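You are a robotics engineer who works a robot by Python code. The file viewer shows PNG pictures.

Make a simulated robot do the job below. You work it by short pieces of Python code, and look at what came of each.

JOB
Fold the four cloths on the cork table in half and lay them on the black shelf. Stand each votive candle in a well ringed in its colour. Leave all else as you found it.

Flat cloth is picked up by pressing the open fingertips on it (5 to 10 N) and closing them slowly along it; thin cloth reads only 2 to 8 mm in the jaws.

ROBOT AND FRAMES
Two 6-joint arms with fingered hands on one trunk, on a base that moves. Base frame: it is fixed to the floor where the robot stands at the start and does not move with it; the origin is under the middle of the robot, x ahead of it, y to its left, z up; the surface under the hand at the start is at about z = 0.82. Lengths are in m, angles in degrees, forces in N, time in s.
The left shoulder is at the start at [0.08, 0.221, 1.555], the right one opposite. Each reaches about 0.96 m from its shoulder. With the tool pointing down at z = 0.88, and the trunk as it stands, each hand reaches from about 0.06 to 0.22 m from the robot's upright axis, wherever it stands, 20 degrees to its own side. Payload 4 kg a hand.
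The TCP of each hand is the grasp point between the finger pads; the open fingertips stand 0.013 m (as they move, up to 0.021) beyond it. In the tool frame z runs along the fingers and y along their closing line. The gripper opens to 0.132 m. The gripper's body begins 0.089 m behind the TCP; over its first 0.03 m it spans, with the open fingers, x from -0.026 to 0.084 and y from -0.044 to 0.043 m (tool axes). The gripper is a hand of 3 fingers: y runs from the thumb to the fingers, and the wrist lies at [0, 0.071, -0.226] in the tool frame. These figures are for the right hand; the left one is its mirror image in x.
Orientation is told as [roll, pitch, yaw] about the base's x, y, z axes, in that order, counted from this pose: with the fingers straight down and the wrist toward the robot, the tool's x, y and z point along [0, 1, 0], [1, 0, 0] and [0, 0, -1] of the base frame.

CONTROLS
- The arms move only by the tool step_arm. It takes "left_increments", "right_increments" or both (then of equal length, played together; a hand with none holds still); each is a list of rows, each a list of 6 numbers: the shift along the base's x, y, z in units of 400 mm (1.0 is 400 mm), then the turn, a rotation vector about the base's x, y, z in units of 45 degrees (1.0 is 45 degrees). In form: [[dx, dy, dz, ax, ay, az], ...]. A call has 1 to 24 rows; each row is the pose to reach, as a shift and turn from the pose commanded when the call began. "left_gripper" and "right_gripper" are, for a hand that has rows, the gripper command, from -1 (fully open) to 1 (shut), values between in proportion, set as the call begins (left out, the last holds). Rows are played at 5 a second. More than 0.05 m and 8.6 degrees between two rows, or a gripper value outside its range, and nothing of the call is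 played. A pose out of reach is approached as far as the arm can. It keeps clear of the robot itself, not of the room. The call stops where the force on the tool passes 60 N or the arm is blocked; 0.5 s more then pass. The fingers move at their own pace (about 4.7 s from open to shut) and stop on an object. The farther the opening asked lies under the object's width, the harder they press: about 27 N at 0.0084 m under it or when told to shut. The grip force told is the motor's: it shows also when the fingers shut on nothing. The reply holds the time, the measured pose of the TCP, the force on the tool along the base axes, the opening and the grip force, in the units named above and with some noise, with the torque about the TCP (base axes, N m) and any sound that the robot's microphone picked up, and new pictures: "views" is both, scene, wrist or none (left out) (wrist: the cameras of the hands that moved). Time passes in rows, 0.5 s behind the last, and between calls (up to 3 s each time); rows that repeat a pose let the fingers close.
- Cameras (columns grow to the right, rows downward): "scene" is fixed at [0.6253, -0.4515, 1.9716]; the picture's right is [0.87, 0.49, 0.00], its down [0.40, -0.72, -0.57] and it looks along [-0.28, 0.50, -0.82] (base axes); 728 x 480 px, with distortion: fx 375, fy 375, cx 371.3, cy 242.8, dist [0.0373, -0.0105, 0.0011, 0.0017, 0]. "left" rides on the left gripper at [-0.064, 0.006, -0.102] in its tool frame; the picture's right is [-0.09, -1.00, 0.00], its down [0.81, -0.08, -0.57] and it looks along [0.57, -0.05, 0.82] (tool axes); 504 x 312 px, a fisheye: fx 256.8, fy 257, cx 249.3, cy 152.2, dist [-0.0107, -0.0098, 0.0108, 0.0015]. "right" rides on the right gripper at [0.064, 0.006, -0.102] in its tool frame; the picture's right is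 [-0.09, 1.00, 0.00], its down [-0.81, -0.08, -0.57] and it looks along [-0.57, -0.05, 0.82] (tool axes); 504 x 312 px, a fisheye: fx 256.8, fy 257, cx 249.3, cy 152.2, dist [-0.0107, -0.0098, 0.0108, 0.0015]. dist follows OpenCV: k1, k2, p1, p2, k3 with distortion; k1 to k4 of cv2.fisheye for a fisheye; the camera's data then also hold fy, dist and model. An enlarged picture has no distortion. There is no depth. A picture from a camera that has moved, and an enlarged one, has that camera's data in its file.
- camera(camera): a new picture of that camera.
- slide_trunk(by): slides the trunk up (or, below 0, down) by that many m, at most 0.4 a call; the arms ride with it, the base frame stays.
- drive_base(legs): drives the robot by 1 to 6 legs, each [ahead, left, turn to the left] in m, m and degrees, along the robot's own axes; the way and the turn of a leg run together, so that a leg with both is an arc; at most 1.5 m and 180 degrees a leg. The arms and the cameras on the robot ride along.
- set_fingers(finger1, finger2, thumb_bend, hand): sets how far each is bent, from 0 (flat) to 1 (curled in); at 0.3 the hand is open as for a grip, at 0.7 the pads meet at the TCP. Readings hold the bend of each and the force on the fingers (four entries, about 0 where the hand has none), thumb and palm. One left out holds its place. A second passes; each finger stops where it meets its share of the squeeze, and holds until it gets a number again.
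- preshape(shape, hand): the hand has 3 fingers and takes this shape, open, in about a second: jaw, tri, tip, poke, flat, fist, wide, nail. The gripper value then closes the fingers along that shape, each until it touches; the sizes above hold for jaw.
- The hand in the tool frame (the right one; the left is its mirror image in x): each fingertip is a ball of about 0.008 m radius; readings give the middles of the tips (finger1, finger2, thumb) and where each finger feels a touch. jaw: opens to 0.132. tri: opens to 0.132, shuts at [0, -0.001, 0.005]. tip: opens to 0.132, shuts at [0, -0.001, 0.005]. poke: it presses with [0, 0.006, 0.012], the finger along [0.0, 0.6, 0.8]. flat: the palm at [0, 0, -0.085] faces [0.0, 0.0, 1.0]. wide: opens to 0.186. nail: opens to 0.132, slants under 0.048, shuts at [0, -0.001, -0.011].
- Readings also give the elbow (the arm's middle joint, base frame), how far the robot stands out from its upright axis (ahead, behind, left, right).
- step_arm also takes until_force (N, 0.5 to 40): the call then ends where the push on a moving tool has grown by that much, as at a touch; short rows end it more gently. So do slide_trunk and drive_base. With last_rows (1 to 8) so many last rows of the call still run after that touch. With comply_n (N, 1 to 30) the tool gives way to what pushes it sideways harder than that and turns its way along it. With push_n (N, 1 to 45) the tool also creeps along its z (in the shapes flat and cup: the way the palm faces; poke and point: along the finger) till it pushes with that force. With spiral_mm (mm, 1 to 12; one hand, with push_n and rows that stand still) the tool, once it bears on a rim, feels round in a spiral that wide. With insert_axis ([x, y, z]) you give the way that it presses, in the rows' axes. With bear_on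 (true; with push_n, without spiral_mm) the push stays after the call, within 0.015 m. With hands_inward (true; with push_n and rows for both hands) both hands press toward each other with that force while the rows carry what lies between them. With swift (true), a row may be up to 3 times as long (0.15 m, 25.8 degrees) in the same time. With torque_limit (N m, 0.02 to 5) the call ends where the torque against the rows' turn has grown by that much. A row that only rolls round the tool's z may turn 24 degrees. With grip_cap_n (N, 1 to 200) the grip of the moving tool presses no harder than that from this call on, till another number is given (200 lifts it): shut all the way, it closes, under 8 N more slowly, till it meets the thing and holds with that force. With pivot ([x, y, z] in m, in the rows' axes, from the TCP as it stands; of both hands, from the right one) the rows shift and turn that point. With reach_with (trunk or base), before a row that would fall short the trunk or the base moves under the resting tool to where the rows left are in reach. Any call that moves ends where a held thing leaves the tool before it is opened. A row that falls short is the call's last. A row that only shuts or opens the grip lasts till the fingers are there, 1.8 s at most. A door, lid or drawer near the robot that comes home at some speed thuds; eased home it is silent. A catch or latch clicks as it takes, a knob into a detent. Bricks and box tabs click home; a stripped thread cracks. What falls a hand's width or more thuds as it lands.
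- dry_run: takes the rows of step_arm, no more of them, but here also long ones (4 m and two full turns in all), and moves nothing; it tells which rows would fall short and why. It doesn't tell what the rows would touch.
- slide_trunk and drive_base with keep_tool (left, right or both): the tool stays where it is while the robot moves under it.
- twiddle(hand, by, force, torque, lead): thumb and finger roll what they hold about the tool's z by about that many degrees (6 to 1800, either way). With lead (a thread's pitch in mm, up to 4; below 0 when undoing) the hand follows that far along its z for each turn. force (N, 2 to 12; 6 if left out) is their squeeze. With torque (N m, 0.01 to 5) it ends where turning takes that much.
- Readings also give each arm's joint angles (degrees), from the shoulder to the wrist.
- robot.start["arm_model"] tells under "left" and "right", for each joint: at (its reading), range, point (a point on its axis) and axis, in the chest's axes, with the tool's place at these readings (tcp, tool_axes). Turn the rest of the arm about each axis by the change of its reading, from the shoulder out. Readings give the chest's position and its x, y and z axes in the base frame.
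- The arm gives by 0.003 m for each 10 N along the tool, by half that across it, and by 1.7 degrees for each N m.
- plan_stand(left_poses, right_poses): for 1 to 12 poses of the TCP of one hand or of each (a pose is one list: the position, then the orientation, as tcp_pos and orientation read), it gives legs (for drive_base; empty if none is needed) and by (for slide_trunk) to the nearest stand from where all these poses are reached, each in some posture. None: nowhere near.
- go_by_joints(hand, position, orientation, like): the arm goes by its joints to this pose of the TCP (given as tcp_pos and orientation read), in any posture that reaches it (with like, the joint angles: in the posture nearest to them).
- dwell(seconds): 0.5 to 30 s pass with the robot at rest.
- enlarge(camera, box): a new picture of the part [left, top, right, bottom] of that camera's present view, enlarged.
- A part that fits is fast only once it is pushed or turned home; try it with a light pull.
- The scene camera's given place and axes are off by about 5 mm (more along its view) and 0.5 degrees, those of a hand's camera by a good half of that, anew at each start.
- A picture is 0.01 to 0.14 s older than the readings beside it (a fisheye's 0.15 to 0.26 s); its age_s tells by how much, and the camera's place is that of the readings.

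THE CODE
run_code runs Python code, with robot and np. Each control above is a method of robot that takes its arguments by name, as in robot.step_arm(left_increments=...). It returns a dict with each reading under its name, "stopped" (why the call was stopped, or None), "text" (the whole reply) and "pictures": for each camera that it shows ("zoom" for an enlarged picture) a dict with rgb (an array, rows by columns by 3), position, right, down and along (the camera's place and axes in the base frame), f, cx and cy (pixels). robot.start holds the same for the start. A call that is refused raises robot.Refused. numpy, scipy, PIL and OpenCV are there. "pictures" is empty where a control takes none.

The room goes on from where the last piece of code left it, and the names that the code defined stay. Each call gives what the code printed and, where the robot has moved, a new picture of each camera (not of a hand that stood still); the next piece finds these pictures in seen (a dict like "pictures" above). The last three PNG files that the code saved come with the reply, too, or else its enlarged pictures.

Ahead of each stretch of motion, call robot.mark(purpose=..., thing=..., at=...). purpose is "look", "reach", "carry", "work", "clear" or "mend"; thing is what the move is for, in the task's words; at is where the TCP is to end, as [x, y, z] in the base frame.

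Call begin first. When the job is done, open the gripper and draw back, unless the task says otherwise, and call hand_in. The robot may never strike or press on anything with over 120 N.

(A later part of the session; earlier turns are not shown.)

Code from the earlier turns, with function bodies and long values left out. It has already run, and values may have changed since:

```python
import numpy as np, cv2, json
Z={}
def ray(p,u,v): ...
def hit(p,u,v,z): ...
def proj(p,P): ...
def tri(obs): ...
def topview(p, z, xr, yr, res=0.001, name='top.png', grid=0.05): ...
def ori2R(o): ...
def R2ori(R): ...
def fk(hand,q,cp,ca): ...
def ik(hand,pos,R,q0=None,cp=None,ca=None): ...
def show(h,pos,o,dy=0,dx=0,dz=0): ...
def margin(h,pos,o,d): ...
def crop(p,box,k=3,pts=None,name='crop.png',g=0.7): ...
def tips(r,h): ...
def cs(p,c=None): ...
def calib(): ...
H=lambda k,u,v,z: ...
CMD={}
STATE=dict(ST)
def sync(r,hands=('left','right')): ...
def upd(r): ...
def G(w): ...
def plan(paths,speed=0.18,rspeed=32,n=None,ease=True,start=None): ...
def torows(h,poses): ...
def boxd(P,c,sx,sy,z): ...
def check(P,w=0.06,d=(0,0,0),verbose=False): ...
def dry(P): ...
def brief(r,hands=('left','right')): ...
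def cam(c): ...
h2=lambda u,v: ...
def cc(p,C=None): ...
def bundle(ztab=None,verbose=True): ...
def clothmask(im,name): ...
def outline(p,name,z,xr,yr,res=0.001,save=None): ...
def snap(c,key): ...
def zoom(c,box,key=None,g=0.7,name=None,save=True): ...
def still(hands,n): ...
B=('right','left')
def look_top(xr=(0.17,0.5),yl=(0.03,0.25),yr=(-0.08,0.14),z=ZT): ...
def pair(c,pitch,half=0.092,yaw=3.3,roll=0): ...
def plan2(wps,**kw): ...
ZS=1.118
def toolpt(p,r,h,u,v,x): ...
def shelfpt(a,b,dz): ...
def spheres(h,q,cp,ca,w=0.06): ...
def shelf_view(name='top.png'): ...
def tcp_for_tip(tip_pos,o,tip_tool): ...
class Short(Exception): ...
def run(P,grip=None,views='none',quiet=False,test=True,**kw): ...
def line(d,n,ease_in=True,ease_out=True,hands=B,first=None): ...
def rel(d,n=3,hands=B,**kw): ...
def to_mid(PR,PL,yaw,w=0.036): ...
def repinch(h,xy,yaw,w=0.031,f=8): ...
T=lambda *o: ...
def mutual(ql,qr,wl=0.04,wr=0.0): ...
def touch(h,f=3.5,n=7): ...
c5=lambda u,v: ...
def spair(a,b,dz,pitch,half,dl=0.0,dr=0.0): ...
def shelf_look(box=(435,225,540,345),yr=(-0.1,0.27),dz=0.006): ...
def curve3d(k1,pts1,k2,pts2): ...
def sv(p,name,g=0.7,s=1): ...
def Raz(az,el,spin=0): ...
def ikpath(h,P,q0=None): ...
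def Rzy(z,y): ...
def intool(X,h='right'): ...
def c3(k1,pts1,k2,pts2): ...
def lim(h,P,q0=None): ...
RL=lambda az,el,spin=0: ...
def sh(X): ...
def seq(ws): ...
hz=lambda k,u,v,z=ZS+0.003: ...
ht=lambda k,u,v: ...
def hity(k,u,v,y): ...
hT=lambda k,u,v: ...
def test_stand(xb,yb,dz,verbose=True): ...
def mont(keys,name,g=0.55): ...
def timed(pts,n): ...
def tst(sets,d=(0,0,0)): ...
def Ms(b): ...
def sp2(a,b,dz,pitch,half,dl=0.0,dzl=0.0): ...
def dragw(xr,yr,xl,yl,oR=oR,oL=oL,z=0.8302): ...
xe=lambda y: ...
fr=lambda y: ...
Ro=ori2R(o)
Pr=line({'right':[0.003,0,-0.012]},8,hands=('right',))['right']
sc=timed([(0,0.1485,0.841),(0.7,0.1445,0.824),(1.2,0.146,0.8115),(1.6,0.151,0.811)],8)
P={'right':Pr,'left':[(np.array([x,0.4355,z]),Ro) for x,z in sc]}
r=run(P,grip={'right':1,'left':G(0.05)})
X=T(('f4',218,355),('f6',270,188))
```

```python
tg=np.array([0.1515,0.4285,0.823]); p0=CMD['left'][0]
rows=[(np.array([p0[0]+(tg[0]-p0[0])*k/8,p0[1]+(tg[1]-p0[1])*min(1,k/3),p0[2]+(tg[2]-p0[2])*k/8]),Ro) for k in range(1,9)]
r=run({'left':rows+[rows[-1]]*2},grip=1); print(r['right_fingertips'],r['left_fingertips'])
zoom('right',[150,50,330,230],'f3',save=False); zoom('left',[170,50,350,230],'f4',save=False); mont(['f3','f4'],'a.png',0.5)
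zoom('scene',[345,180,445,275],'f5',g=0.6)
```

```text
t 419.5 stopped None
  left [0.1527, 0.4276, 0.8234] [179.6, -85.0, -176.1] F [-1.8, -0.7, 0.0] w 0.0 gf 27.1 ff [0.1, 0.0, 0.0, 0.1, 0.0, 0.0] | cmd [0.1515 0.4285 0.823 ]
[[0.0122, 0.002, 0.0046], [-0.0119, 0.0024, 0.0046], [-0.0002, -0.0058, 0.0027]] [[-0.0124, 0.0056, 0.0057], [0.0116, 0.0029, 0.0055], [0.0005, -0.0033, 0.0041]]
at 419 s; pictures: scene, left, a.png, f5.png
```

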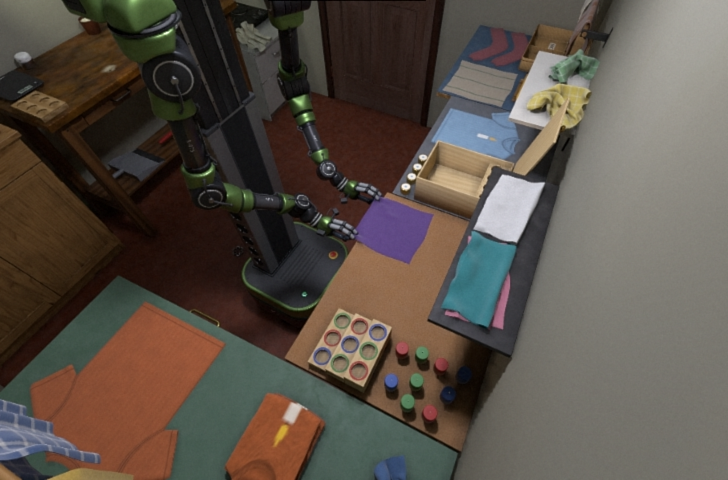

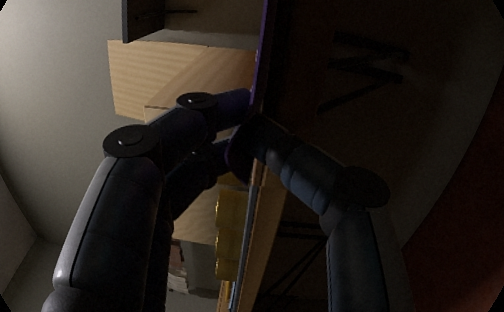

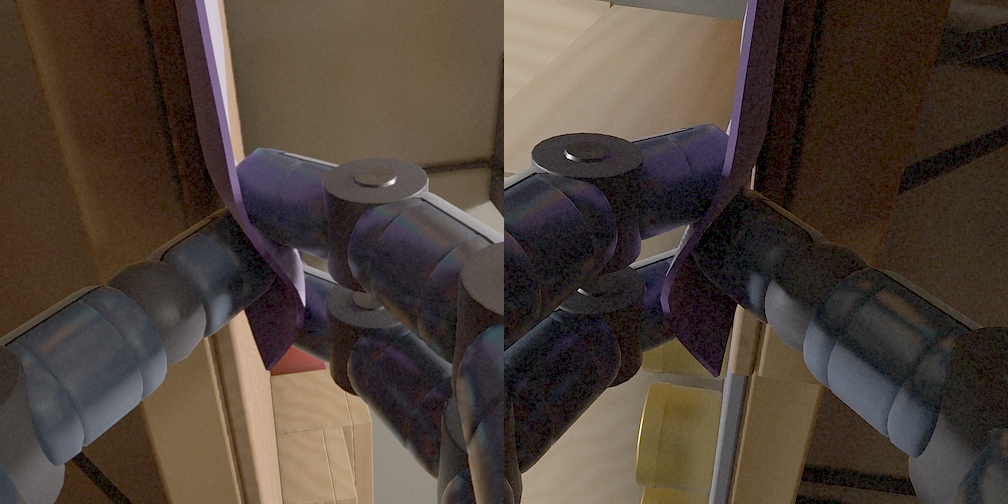

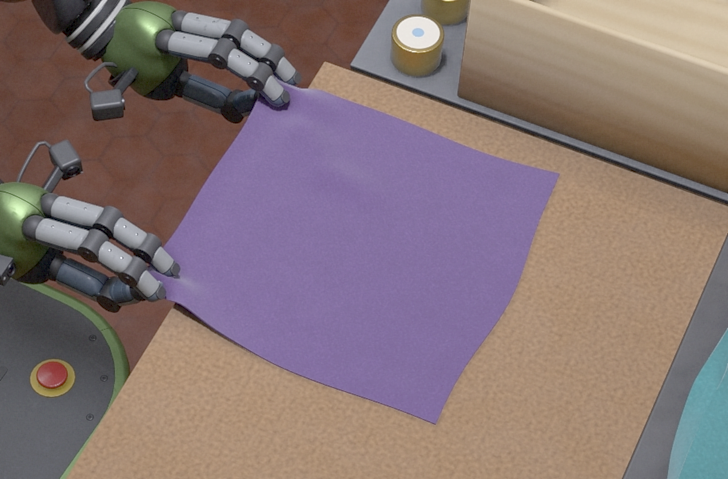

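```python
bc=0.422
ws=[pair([0.175,0.323,0.87],-90,0.1025),pair([0.25,0.325,1.01],-80,0.102),pair([0.36,0.332,1.18],-77,0.102),pair([0.46,0.339,1.345],-83,0.102),spair(0.0,bc,0.275,-85,0.102)]
P=plan(seq(ws),speed=0.17)
Ql=lim('left',P); Qr=lim('right',P); check(P,0); print(len(Ql),min(mutual(a,b,0,0) for a,b in zip(Ql,Qr)))
robot.mark(purpose='carry',thing='purple cloth',at=ws[-1]['right'][0].tolist())
r=run(P); print(r['right_fingertips'],r['left_fingertips'])
zoom('left',[400,0,504,312],'c1',g=0.6)
zoom('right',[0,0,100,312],'c2',g=0.6)
zoom('scene',[440,110,580,260],'c3',g=0.7)
```

```text
left err 0.0 elbow 75.0 125.0 q5 -103.0 -25.0 q4 -85.0 -6.0 maxstep 22.0 end [ -5.  40.   0. 101.  -6. -97.   4.]
right err 0.0 elbow 69.0 118.0 q5 -100.0 -43.0 q4 -71.0 -12.0 maxstep 14.0 end [-21.  44.   0.  93. -12. -94.  12.]
right 23 rows; err 0.0000 0.0 wristmargin 14.9 {'shelf': (0.173, 13.0, 'thumb'), 'box': (0.242, 6.0, 'cam'), 'wall': (0.19, 22.0, 'fing')} q end [-20.  44.   0.  92. -12. -94.  12.]
left 23 rows; err 0.0000 0.0 wristmargin 12.5 {'shelf': (0.173, 13.0, 'thumb'), 'box': (0.074, 5.0, 'fing'), 'wall': (0.19, 22.0, 'fing')} q end [ -5.  40.   0. 101.  -6. -97.   5.]
23 (0.028, 'cam', 'cam')
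t 425.2 stopped None
  right [0.5476, 0.2403, 1.3922] [-0.8, -84.9, 3.9] F [-5.3, -0.8, 0.1] w 0.0 gf 26.5 ff [0.0, 0.1, 0.0, 0.0, 0.0, 0.1] | cmd [0.5456 0.2425 1.393 ]
  left [0.5352, 0.4453, 1.3927] [-3.3, -85.0, 6.6] F [-2.1, 1.7, -1.0] w 0.0 gf 26.7 ff [0.1, 0.1, 0.0, 0.0, 0.1, 0.1] | cmd [0.5338 0.4461 1.393 ]
[[0.0122, 0.002, 0.0046], [-0.0119, 0.0024, 0.0046], [-0.0002, -0.0058, 0.0027]] [[-0.0124, 0.0056, 0.0057], [0.0116, 0.0029, 0.0055], [0.0008, -0.0028, 0.0029]]
at 426 s; pictures: scene, right, left, c1.png, c2.png, c3.png
```

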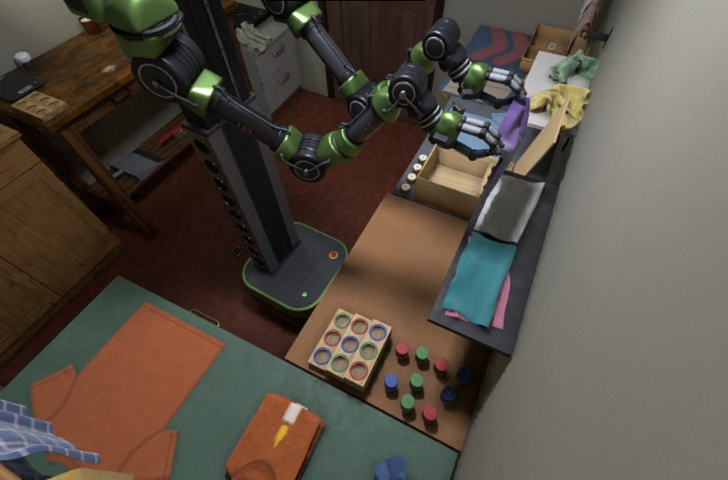

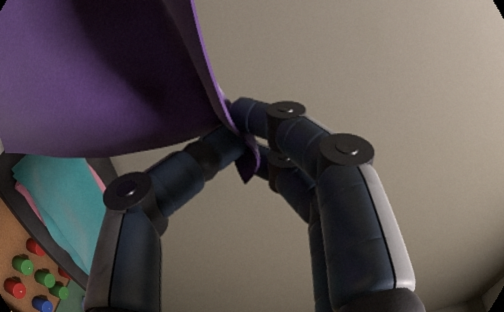

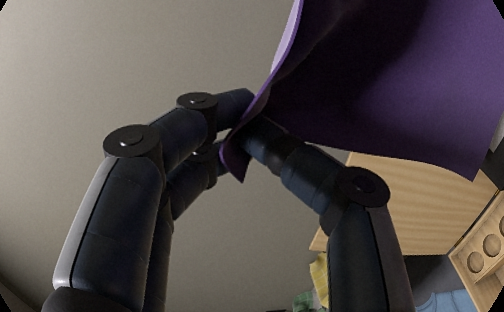

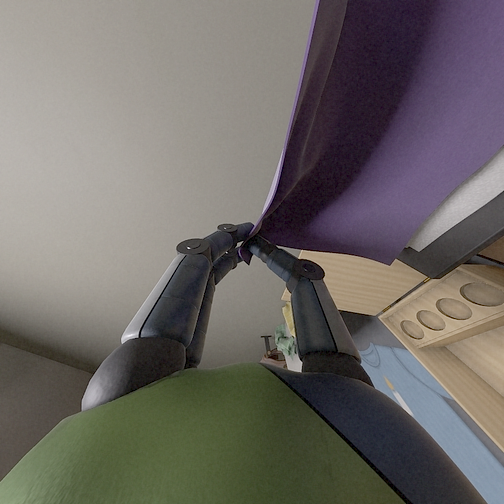

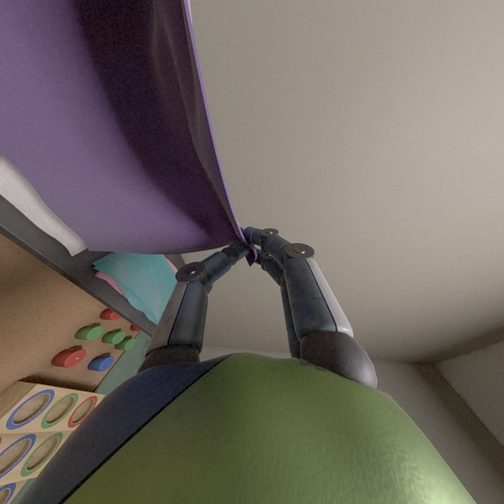

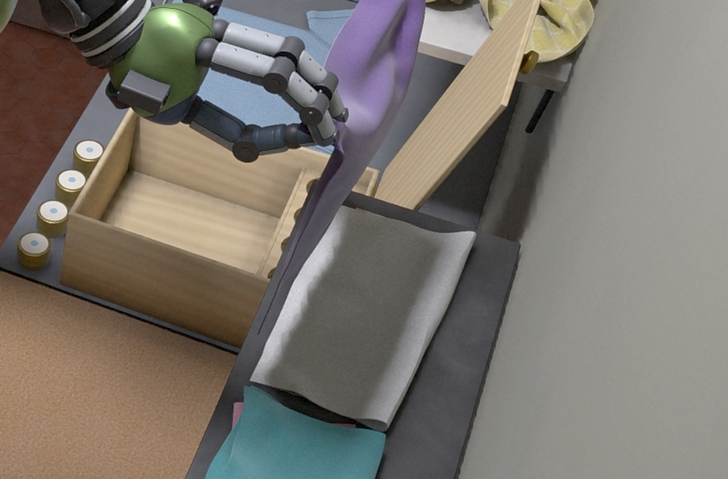

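```python
X=T(('c2',88,248),('c3',258,335)); print(sh(X[0]),X[1])
for z in (0.05,0.065,0.08):
    print(z,[hz('c1',*p,ZS+z) for p in [(390,265),(415,233),(450,195),(504,146)]],[hz('c2',*p,ZS+z) for p in [(0,155),(40,198),(70,226),(88,248)]])
pl_=np.array(STATE['left_tcp_pos'])
for z in (0.05,0.065,0.08): print(np.linalg.norm(hit(cc(Z['c1']),390,265,ZS+z)-pl_))
print(np.linalg.norm(X[0]-np.array(STATE['right_tcp_pos'])))
```

```text
[0.0128 0.3141 0.0526] [0.002533643657258316, 0.0025336436572584555]
0.05 [array([0.0234, 0.563 , 0.05  ]), array([0.0297, 0.511 , 0.05  ]), array([0.0316, 0.4643, 0.05  ]), array([0.0282, 0.4227, 0.05  ])] [array([0.0227, 0.4135, 0.05  ]), array([0.0201, 0.3771, 0.05  ]), array([0.0205, 0.3446, 0.05  ]), array([0.0166, 0.3142, 0.05  ])]
0.065 [array([0.0159, 0.5568, 0.065 ]), array([0.0219, 0.5081, 0.065 ]), array([0.0236, 0.4642, 0.065 ]), array([0.0205, 0.4253, 0.065 ])] [array([0.0154, 0.4116, 0.065 ]), array([0.0128, 0.3774, 0.065 ]), array([0.0133, 0.3469, 0.065 ]), array([0.0096, 0.3183, 0.065 ])]
0.08 [array([0.0085, 0.5505, 0.08  ]), array([0.014 , 0.5051, 0.08  ]), array([0.0156, 0.4642, 0.08  ]), array([0.0127, 0.4279, 0.08  ])] [array([0.008 , 0.4096, 0.08  ]), array([0.0056, 0.3777, 0.08  ]), array([0.006 , 0.3492, 0.08  ]), array([0.0026, 0.3225, 0.08  ])]
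0.22928853318646208
0.2128928344987053
0.19675600784031888
0.22186047354786997
at 426 s; pictures: none, as the robot has not moved
```

```python
bc=0.416
P=plan(seq([spair(0.011,0.416,0.229,-78,0.103),spair(0.046,0.416,0.197,-73,0.1035),spair(0.093,0.418,0.153,-69,0.1035),spair(0.136,0.42,0.114,-66,0.1035)]),speed=0.08); lim('left',P); lim('right',P); check(P,0)
robot.mark(purpose='work',thing='purple cloth: lay its lower half on the black shelf',at=P['right'][-1][0].tolist())
r=run(P); print(r['right_fingertips'],r['left_fingertips'])
zoom('left',[400,0,504,312],'c1',g=0.6)
zoom('right',[0,0,100,312],'c2',g=0.6)
zoom('scene',[455,135,575,255],'c3',g=0.7)
```

```text
left err 0.0 elbow 44.0 101.0 q5 -99.0 -78.0 q4 -6.0 -3.0 maxstep 6.0 end [ -3.  59.   0.  44.  -3. -78.   6.]
right err 0.0017 elbow 12.0 93.0 q5 -96.0 -62.0 q4 -12.0 -6.0 maxstep 12.0 end [-16.  75.   0.  12.  -6. -62.  15.]
right 16 rows; err 0.0000 0.0 wristmargin 18.7 {'shelf': (0.069, 15.0, 'thumb'), 'box': (0.355, 15.0, 'thumb'), 'wall': (0.052, 15.0, 'fing')} q end [-16.  74.   0.  14.  -6. -64.  15.]
left 16 rows; err 0.0000 0.0 wristmargin 15.4 {'shelf': (0.069, 15.0, 'thumb'), 'box': (0.246, 15.0, 'thumb'), 'wall': (0.052, 15.0, 'fing')} q end [ -3.  59.   0.  45.  -3. -79.   6.]
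t 429.5 stopped None
  right [0.6819, 0.2444, 1.2252] [-0.3, -65.8, 3.6] F [-3.4, -1.4, 0.2] w 0.0 gf 26.9 ff [0.0, 0.0, 0.0, 0.0, 0.0, 0.0] | cmd [0.6816 0.2468 1.232 ]
  left [0.671, 0.4522, 1.2331] [-0.6, -66.4, 4.1] F [-1.4, 0.8, -0.9] w 0.0 gf 26.4 ff [0.1, 0.1, 0.0, 0.0, 0.0, 0.1] | cmd [0.6696 0.4535 1.232 ]
[[0.0122, 0.002, 0.0046], [-0.0119, 0.0024, 0.0046], [-0.0002, -0.0058, 0.0027]] [[-0.0124, 0.0056, 0.0057], [0.0116, 0.0029, 0.0055], [0.0008, -0.0028, 0.0029]]
at 430 s; pictures: scene, right, left, c1.png, c2.png, c3.png
```

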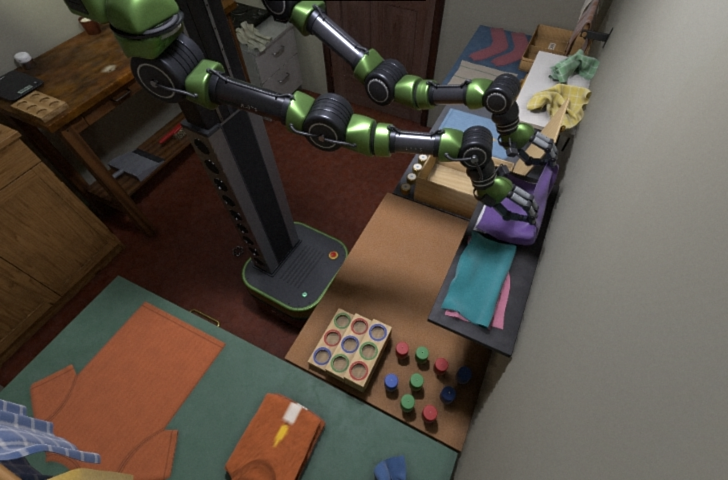

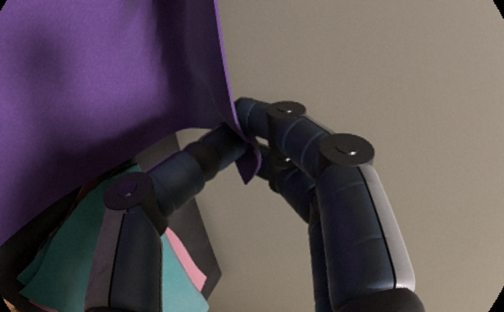

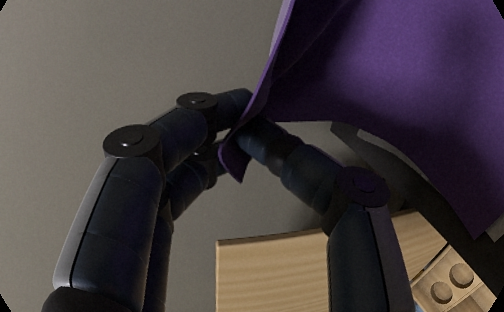

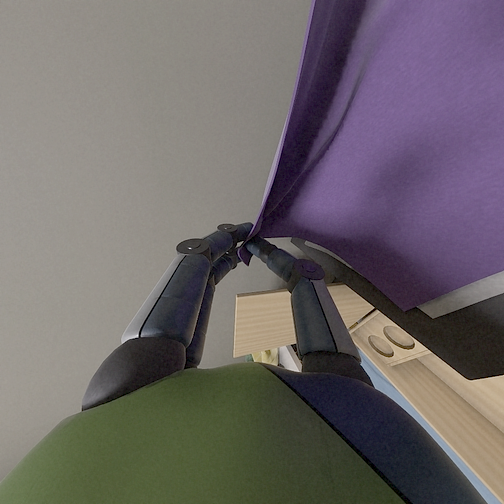

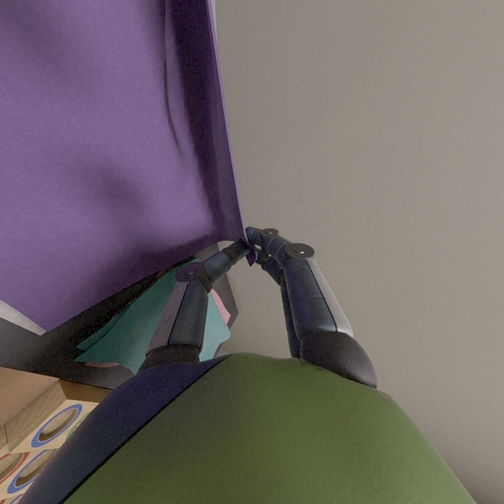

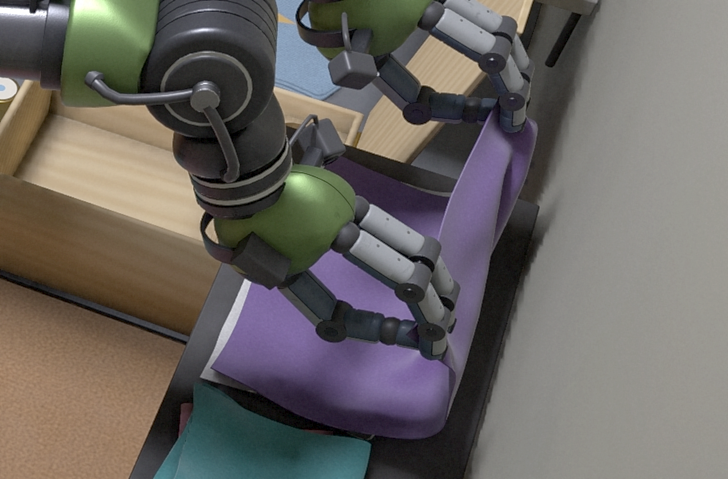

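```python
X=T(('c2',46,331),('c3',211,367)); print(sh(X[0]),X[1])
for z in (0.007,0.012): print(hz('c1',408,311,ZS+z),hz('c1',504,268,ZS+z),hz('c2',0,300,ZS+z),hz('c3',251,285,ZS+z))
print('white',hz('c1',433,318,ZS+0.005),hz('c3',200,377,ZS+0.005),'shelf corner',hz('c1',469,379,ZS))
for h in B: print(h,sh(STATE[h+'_tcp_pos']))
```

```text
[0.0212 0.3047 0.015 ] [0.0004893573598146485, 0.0004893573598146521]
[0.0415 0.5471 0.007 ] [0.0368 0.4929 0.007 ] [0.0235 0.3309 0.007 ] [0.0253 0.3952 0.007 ]
[0.0417 0.5443 0.012 ] [0.0372 0.4919 0.012 ] [0.0243 0.3325 0.012 ] [0.0254 0.3907 0.012 ]
white [0.0317 0.5413 0.005 ] [0.0172 0.301  0.005 ] shelf corner [-0.0015  0.5678  0.    ]
right [0.1362 0.3141 0.1072]
left [0.1373 0.5222 0.1151]
at 430 s; pictures: none, as the robot has not moved
```

```python
bc=0.425
P=plan(seq([sp2(0.117,0.422,0.097,-60,0.1035,dl=0.006),sp2(0.086,0.424,0.065,-52,0.1035,dl=0.013),sp2(0.052,bc,0.038,-45,0.103,dl=0.019)]),speed=0.07)
lim('left',P); lim('right',P); check(P,0)
robot.mark(purpose='work',thing='purple cloth: fold the upper half onto the lower',at=P['right'][-1][0].tolist())
r=run(P); print(r['right_fingertips'],r['left_fingertips'])
zoom('left',[150,0,504,312],'c1',g=0.6)
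zoom('right',[0,0,350,312],'c2',g=0.6)
zoom('scene',[455,135,575,255],'c3',g=0.7)
```

```text
left err 0.0 elbow 41.0 44.0 q5 -97.0 -79.0 q4 -3.0 -1.0 maxstep 2.0 end [ -3.  58.   0.  43.  -1. -97.   5.]
right err 0.0044 elbow 2.0 12.0 q5 -78.0 -63.0 q4 -6.0 -1.0 maxstep 6.0 end [-17.  79.   0.   2.  -1. -78.  15.]
right 11 rows; err 0.0000 0.0 wristmargin 21.4 {'shelf': (0.014, 10.0, 'thumb'), 'box': (0.314, 10.0, 'thumb'), 'wall': (0.055, 0.0, 'fing')} q end [-17.  62.   0.  35.  -1. -94.  14.]
left 11 rows; err 0.0000 0.0 wristmargin 17.1 {'shelf': (0.013, 10.0, 'thumb'), 'box': (0.19, 10.0, 'thumb'), 'wall': (0.054, 0.0, 'fing')} q end [ -3.  57.   0.  45.  -1. -98.   5.]
t 433.0 stopped None
  right [0.5996, 0.2457, 1.1564] [0.2, -45.3, 3.1] F [-1.9, -1.1, 0.2] w 0.0 gf 26.8 ff [0.0, 0.1, 0.1, 0.1, 0.0, 0.0] | cmd [0.5974 0.2475 1.156 ]
  left [0.6059, 0.4531, 1.1569] [-0.3, -45.1, 3.6] F [0.0, 0.8, -0.2] w 0.0 gf 27.0 ff [0.0, 0.0, 0.0, 0.0, 0.1, 0.1] | cmd [0.6045 0.4542 1.156 ]
[[0.0122, 0.002, 0.0046], [-0.0119, 0.0024, 0.0046], [0.0002, -0.0043, 0.003]] [[-0.0124, 0.0056, 0.0057], [0.012, 0.004, 0.005], [0.0002, -0.002, 0.003]]
at 433 s; pictures: scene, right, left, c1.png, c2.png, c3.png
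```

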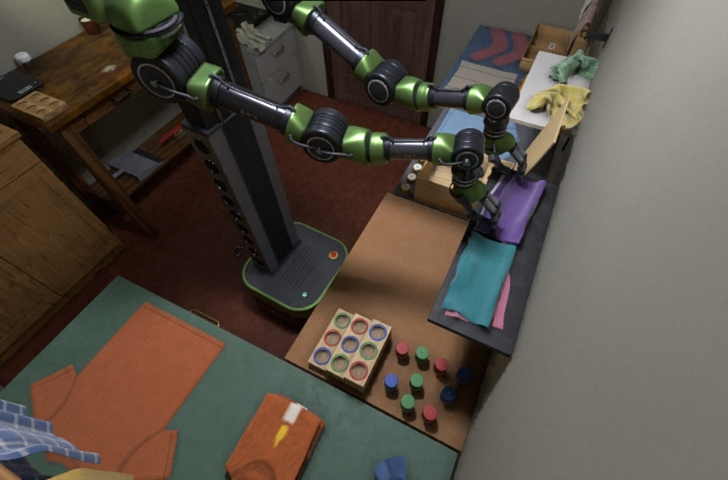

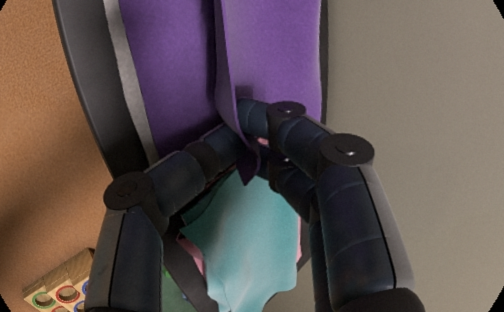

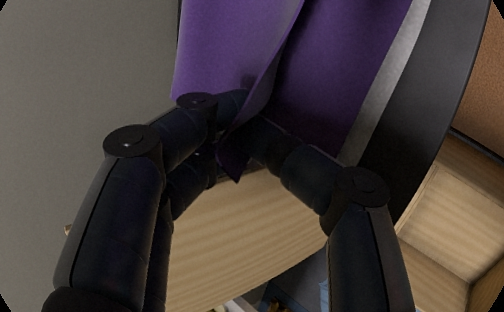

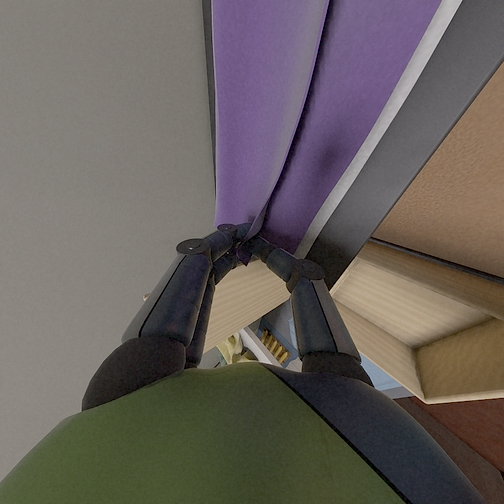

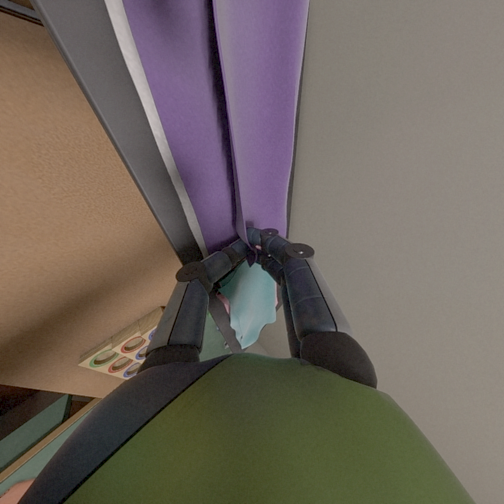

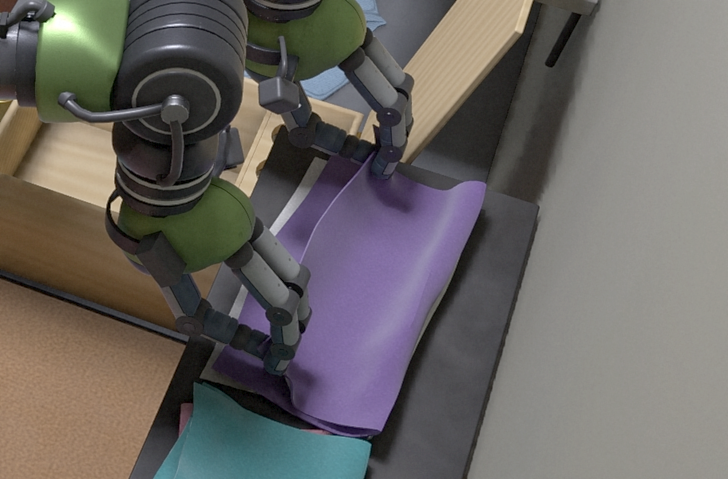

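```python
print('upper',[sh(x).tolist() for x in c3('c3',[(370,160),(345,190),(318,225),(301,260)],'c1',[(250,238),(265,205),(283,160),(300,100),(315,45),(328,0),(360,-120),(400,-300)])])
print('upper R',[sh(x).tolist() for x in c3('c3',[(318,225),(301,260)],'c2',[(248,245),(238,200),(230,140),(222,70),(213,0),(200,-120),(180,-300)])])
print('lower',[hz('c3',*p,ZS+0.009).tolist() for p in [(331,158),(300,200),(275,237),(212,367)]])
print('fold',hz('c3',381,432,ZS+0.015),hz('c3',485,182,ZS+0.03))
```

```text
upper [[0.0704, 0.5175, 0.0424], [0.0617, 0.4841, 0.0383], [0.053, 0.4423, 0.0379], [0.051, 0.4072, 0.0353]]
upper R [[0.053, 0.4419, 0.0383], [0.0509, 0.4036, 0.0389]]
lower [[0.0442, 0.5435, 0.009], [0.0346, 0.4903, 0.009], [0.028, 0.4459, 0.009], [0.0222, 0.3097, 0.009]]
fold [0.1402 0.302  0.015 ] [0.153  0.5462 0.03  ]
at 433 s; pictures: none, as the robot has not moved
```

```python
r=run(plan(seq([sp2(0.043,bc,0.035,-45,0.103,dl=0.019)]),n=2,ease=False),quiet=True)
P=plan(seq([sp2(0.040,bc,0.041,-46,0.1035,dl=0.019)]),n=6,ease=False)
P2=plan(seq([sp2(0.02,bc,0.043,-47,0.107,dl=0.019),sp2(-0.015,bc,0.046,-51,0.1085,dl=0.017),sp2(-0.055,bc,0.052,-56,0.1085,dl=0.01)]),speed=0.08,start={h:P[h][-1] for h in B})
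PP={h:P[h]+P2[h] for h in B}; lim('left',PP); lim('right',PP)
robot.mark(purpose='clear',thing='purple cloth',at=PP['right'][-1][0].tolist())
r=run(PP,grip=G(0.028))
zoom('left',[130,0,400,200],'c1',g=0.6)
zoom('right',[100,0,380,200],'c2',g=0.6)
zoom('scene',[425,160,575,335],'c3',g=0.7)
```

```text
left err 0.0 elbow 48.0 93.0 q5 -109.0 -99.0 q4 -2.0 -1.0 maxstep 7.0 end [  -4.   31.    0.   93.   -2. -109.    5.]
right err 0.0 elbow 40.0 87.0 q5 -106.0 -95.0 q4 -4.0 -1.0 maxstep 7.0 end [ -20.   35.    0.   87.   -4. -106.   15.]
t 438.1 stopped None
  right [0.4929, 0.2342, 1.17] [0.1, -56.1, 3.2] F [-2.7, -1.4, 0.2] w 0.0279 gf 0.0 ff [0.0, 0.1, 0.1, 0.0, 0.0, 0.0] | cmd [0.4909 0.2358 1.17  ]
  left [0.4899, 0.4517, 1.1706] [-0.1, -56.1, 3.4] F [-0.7, 0.8, -1.2] w 0.0281 gf 0.0 ff [0.0, 0.1, 0.0, 0.0, 0.0, 0.1] | cmd [0.4884 0.453  1.17  ]
at 438 s; pictures: scene, right, left, c1.png, c2.png, c3.png
```

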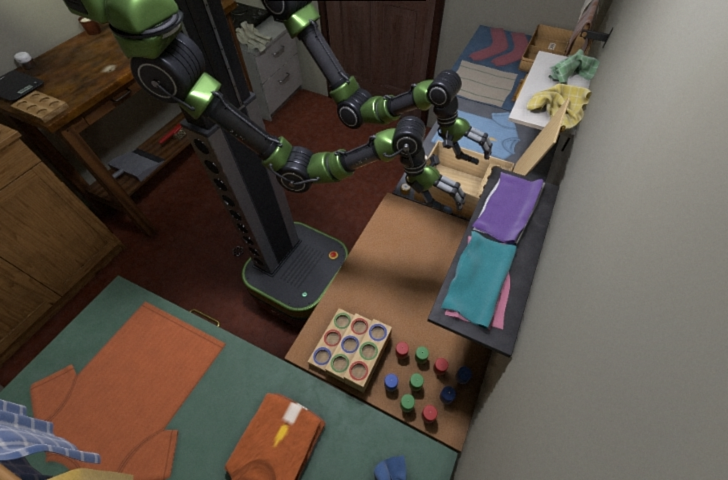

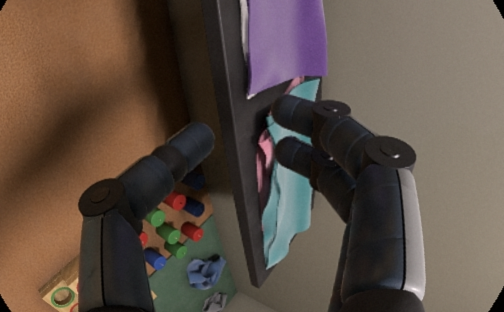

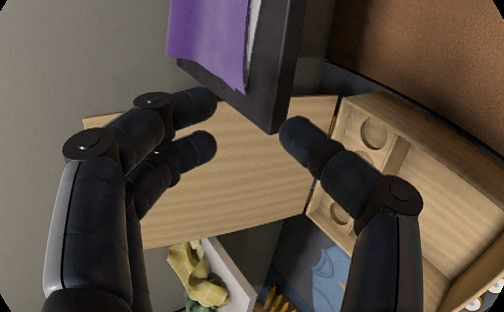

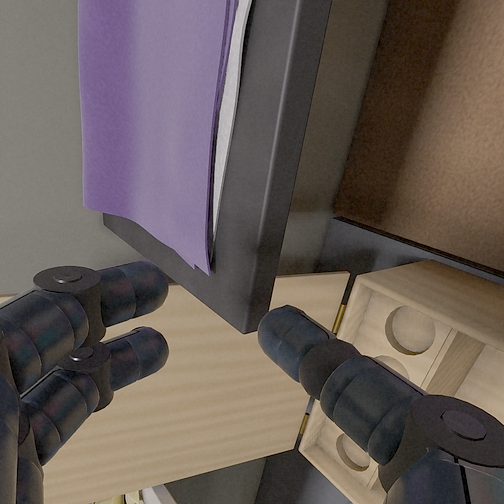

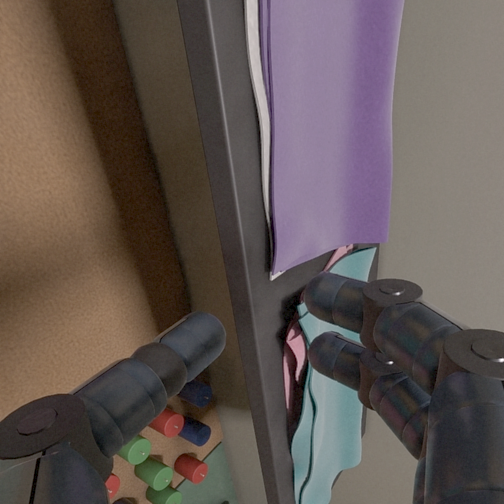

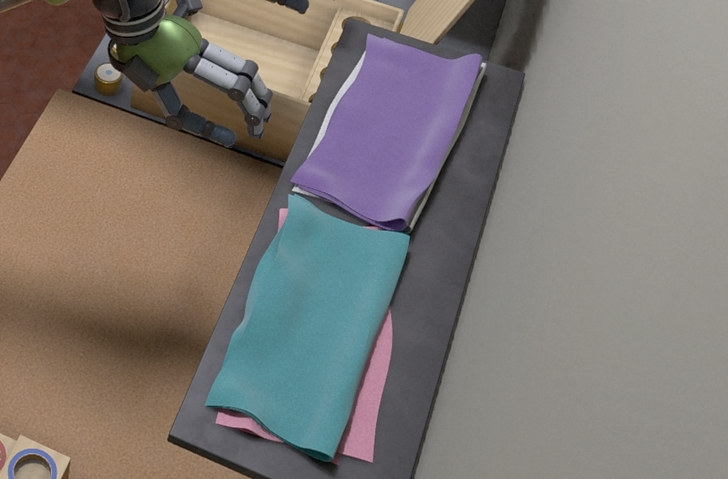

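```python
zoom('scene',[378,335,478,428],'k1',g=0.7)
zoom('scene',[303,303,398,395],'k2',g=0.8)
zoom('right',[20,170,230,312],'k3',g=0.6)
print(Z['k1']['f'],Z['k2']['f'],Z['k3']['f'])
```

```text
1955.2 1970.7 333.4
at 438 s; pictures: k1.png, k2.png, k3.png
```

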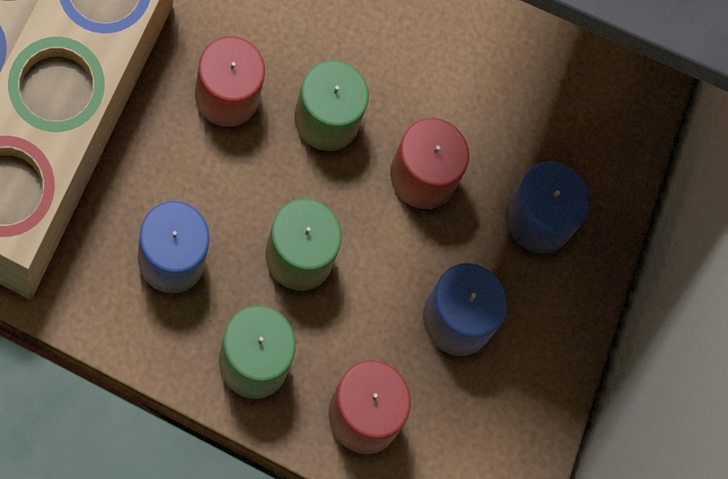

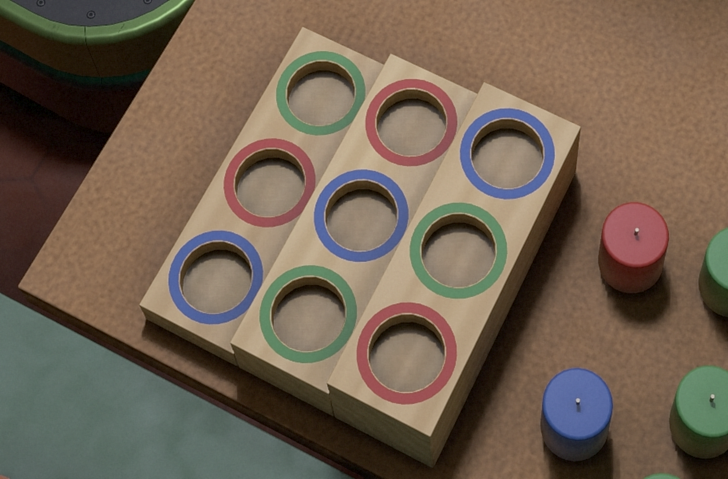

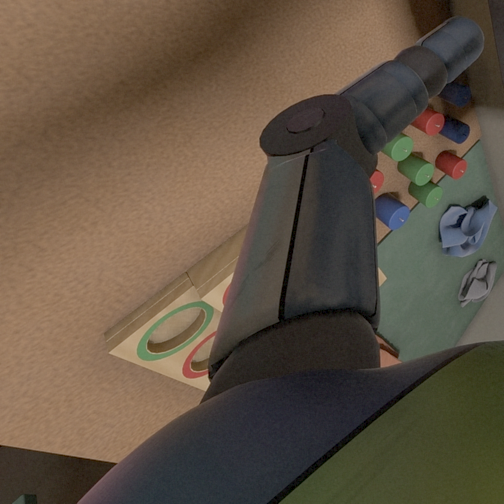

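```python
import cv2
from scipy.optimize import least_squares
def circfit(P):
    A=np.c_[2*P,np.ones(len(P))]; s=np.linalg.lstsq(A,(P**2).sum(1),rcond=None)[0]; return s[:2],np.sqrt(s[2]+s[:2]@s[:2])
def hits(p,uv,z):
    p=cc(p); return np.array([hit(p,u,v,z)[:2] for u,v in uv])
def cmask(rgb,c):
    h=cv2.cvtColor(rgb,cv2.COLOR_RGB2HSV).astype(int); H,S,V=h[...,0],h[...,1],h[...,2]
    m={'r':((H<5)|(H>168))&(S>95),'g':(H>48)&(H<80)&(S>75),'b':(H>100)&(H<128)&(S>85)}[c]
    return cv2.morphologyEx(m.astype(np.uint8),cv2.MORPH_OPEN,np.ones((2,2),np.uint8))
ROWZ=[0.844,0.866,0.888]
wp={(0,0):('b',216,277),(0,1):('r',269,182),(0,2):('g',321,93),(1,0):('g',308,313),(1,1):('b',361,215),(1,2):('r',411,122),(2,0):('r',407,353),(2,1):('g',458,250),(2,2):('b',507,153)}
WELL={}
for k,(c,u,v) in wp.items():
    m=cmask(Z['k2']['rgb'],c); yy,xx=np.mgrid[:m.shape[0],:m.shape[1]]; m=m*(np.hypot(xx-u,yy-v)<54)
    cs,hier=cv2.findContours(m.astype(np.uint8),cv2.RETR_CCOMP,cv2.CHAIN_APPROX_NONE); cs=sorted(cs,key=len)[::-1][:2]
    f=[circfit(hits(Z['k2'],x[::4,0,:],ROWZ[k[0]])) for x in cs]; WELL[k]=(c,np.r_[f[-1][0],ROWZ[k[0]]]); print(k,c,[(a.round(4).tolist(),round(2*b,4)) for a,b in f])
wk={'r1':(233,64),'g1':(337,88),'r2':(437,147),'b1':(557,192),'b2':(175,234),'g2':(308,230),'b3':(473,295),'g3':(261,339),'r3':(376,395)}
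CAN={k:hit(cc(Z['k1']),u,v,0.876) for k,(u,v) in wk.items()}
for k in CAN: print(k,CAN[k].round(4))
zoom('scene',[355,338,381,364],'k4',g=0.8); zoom('scene',[378,368,404,394],'k5',g=0.8)
```

```text
(0, 0) b [([0.319, -0.2174], np.float64(0.0525)), ([0.3192, -0.2174], np.float64(0.0437))]
(0, 1) r [([0.3157, -0.1553], np.float64(0.0528)), ([0.3157, -0.1552], np.float64(0.0433))]
(0, 2) g [([0.3117, -0.093], np.float64(0.0516)), ([0.3128, -0.0932], np.float64(0.0445))]
(1, 0) g [([0.3808, -0.214], np.float64(0.0521)), ([0.3817, -0.2138], np.float64(0.0443))]
(1, 1) b [([0.3779, -0.1517], np.float64(0.0527)), ([0.3779, -0.1517], np.float64(0.0437))]
(1, 2) r [([0.3746, -0.0895], np.float64(0.0529)), ([0.3745, -0.0895], np.float64(0.0434))]
(2, 0) r [([0.4435, -0.2104], np.float64(0.053)), ([0.4435, -0.2103], np.float64(0.0433))]
(2, 1) g [([0.4401, -0.1481], np.float64(0.0526)), ([0.44, -0.1481], np.float64(0.044))]
(2, 2) b [([0.4366, -0.0859], np.float64(0.0526)), ([0.4367, -0.0859], np.float64(0.0436))]
r1 [ 0.5194 -0.0855  0.876 ]
g1 [ 0.5767 -0.0691  0.876 ]
r2 [ 0.639  -0.0719  0.876 ]
b1 [ 0.706  -0.0623  0.876 ]
b2 [ 0.5343 -0.1846  0.876 ]
g2 [ 0.596  -0.1474  0.876 ]
b3 [ 0.687  -0.1347  0.876 ]
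g3 [ 0.5986 -0.2098  0.876 ]
r3 [ 0.6625 -0.2051  0.876 ]
at 438 s; pictures: k4.png, k5.png
```

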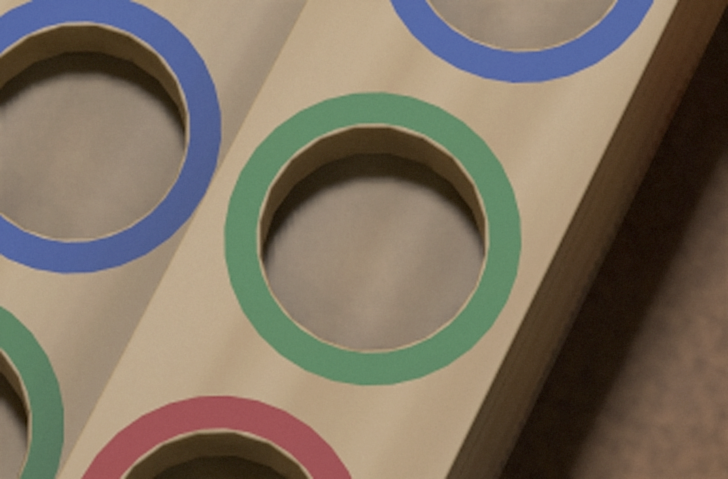

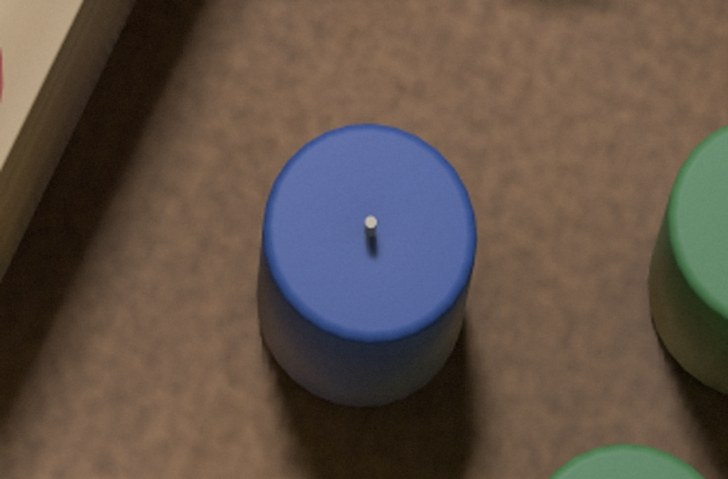

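```python
c,r_=circfit(hits(Z['k4'],[(375,126),(485,238),(372,350),(261,238),(295,158),(452,158),(452,318),(294,318)],0.888)); print('well',c,2*r_)
for z in (0.878,0.876,0.874,0.872,0.870): print(z,[round(float(np.linalg.norm(hit(cc(Z['k4']),u,v,z)[:2]-c)),4) for u,v in [(375,154),(320,168),(430,170)]])
for zt in (0.864,0.868,0.872):
    c,r_=circfit(hits(Z['k5'],[(368,124),(476,233),(368,343),(262,233),(293,157),(445,157),(445,310),(293,310)],zt)); print('top',zt,c.round(4),round(2*r_,4))
c,r_=circfit(hits(Z['k5'],[(362,407),(258,300),(467,305),(288,376),(437,376)],0.823)); print('bottom',c.round(4),round(2*r_,4))
print('steps',hit(cc(Z['k2']),484,82,0.888),hit(cc(Z['k2']),328,386,0.888),hit(cc(Z['k2']),580,127,0.888),hit(cc(Z['k2']),432,435,0.888),hit(cc(Z['k2']),390,54,0.866),hit(cc(Z['k2']),231,343,0.866))
print('wall',hT('k1',697,80),hT('k1',573,478))
```

```text
well [ 0.4397 -0.148 ] 0.041130418968210444
0.878 [0.0189, 0.0191, 0.0189]
0.876 [0.0195, 0.0197, 0.0195]
0.874 [0.0202, 0.0203, 0.0201]
0.872 [0.0209, 0.0209, 0.0207]
0.87 [0.0216, 0.0215, 0.0212]
top 0.864 [ 0.5335 -0.1829] 0.038
top 0.868 [ 0.5338 -0.1839] 0.0378
top 0.872 [ 0.5342 -0.1849] 0.0377
bottom [ 0.5344 -0.1839] 0.0385
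steps [ 0.4036 -0.0547  0.888 ] [ 0.4154 -0.2459  0.888 ] [ 0.4651 -0.0516  0.888 ] [ 0.4763 -0.2404  0.888 ] [ 0.3412 -0.0587  0.866 ] [ 0.3524 -0.2484  0.866 ]
wall [0.7582 0.0593 0.821 ] [ 0.7726 -0.1786  0.821 ]
at 438 s; pictures: none, as the robot has not moved
```

```python
p=snap('right','r0'); print(STATE['right_opening'],STATE['right_fingertips'])
Rr_=ori2R(STATE['right_orientation']); tp=np.array(STATE['right_tcp_pos'])
def toolhit(p,u,v,x):
    o,d=ray(cc(p),u,v); o=(o-tp)@Rr_; d=d@Rr_; return (o+d*(x-o[0])/d[0]).round(4)
for nm,u,v,x in [('thumb tip',196,141,0),('thumb j',170,162,0),('thumb knuckle',102,194,0.011),('f1 tip',291,111,0.012),('f1 j',331,107,0.021),('f1 knuckle',391,151,0.023)]:
    print(nm,toolhit(p,u,v,x))
sv(p,'a.png',0.6,2)
```

```text
0.0279 [[0.0123, 0.0214, 0.0052], [-0.0121, 0.0217, 0.0047], [-0.0002, -0.0231, 0.0038]]
thumb tip [ 0.     -0.0225  0.0036]
thumb j [ 0.     -0.032  -0.0122]
thumb knuckle [ 0.011  -0.0479 -0.0439]
f1 tip [0.012  0.0236 0.0034]
f1 j [ 0.021   0.0372 -0.0131]
f1 knuckle [ 0.023   0.0464 -0.0467]
at 438 s; pictures: a.png
```

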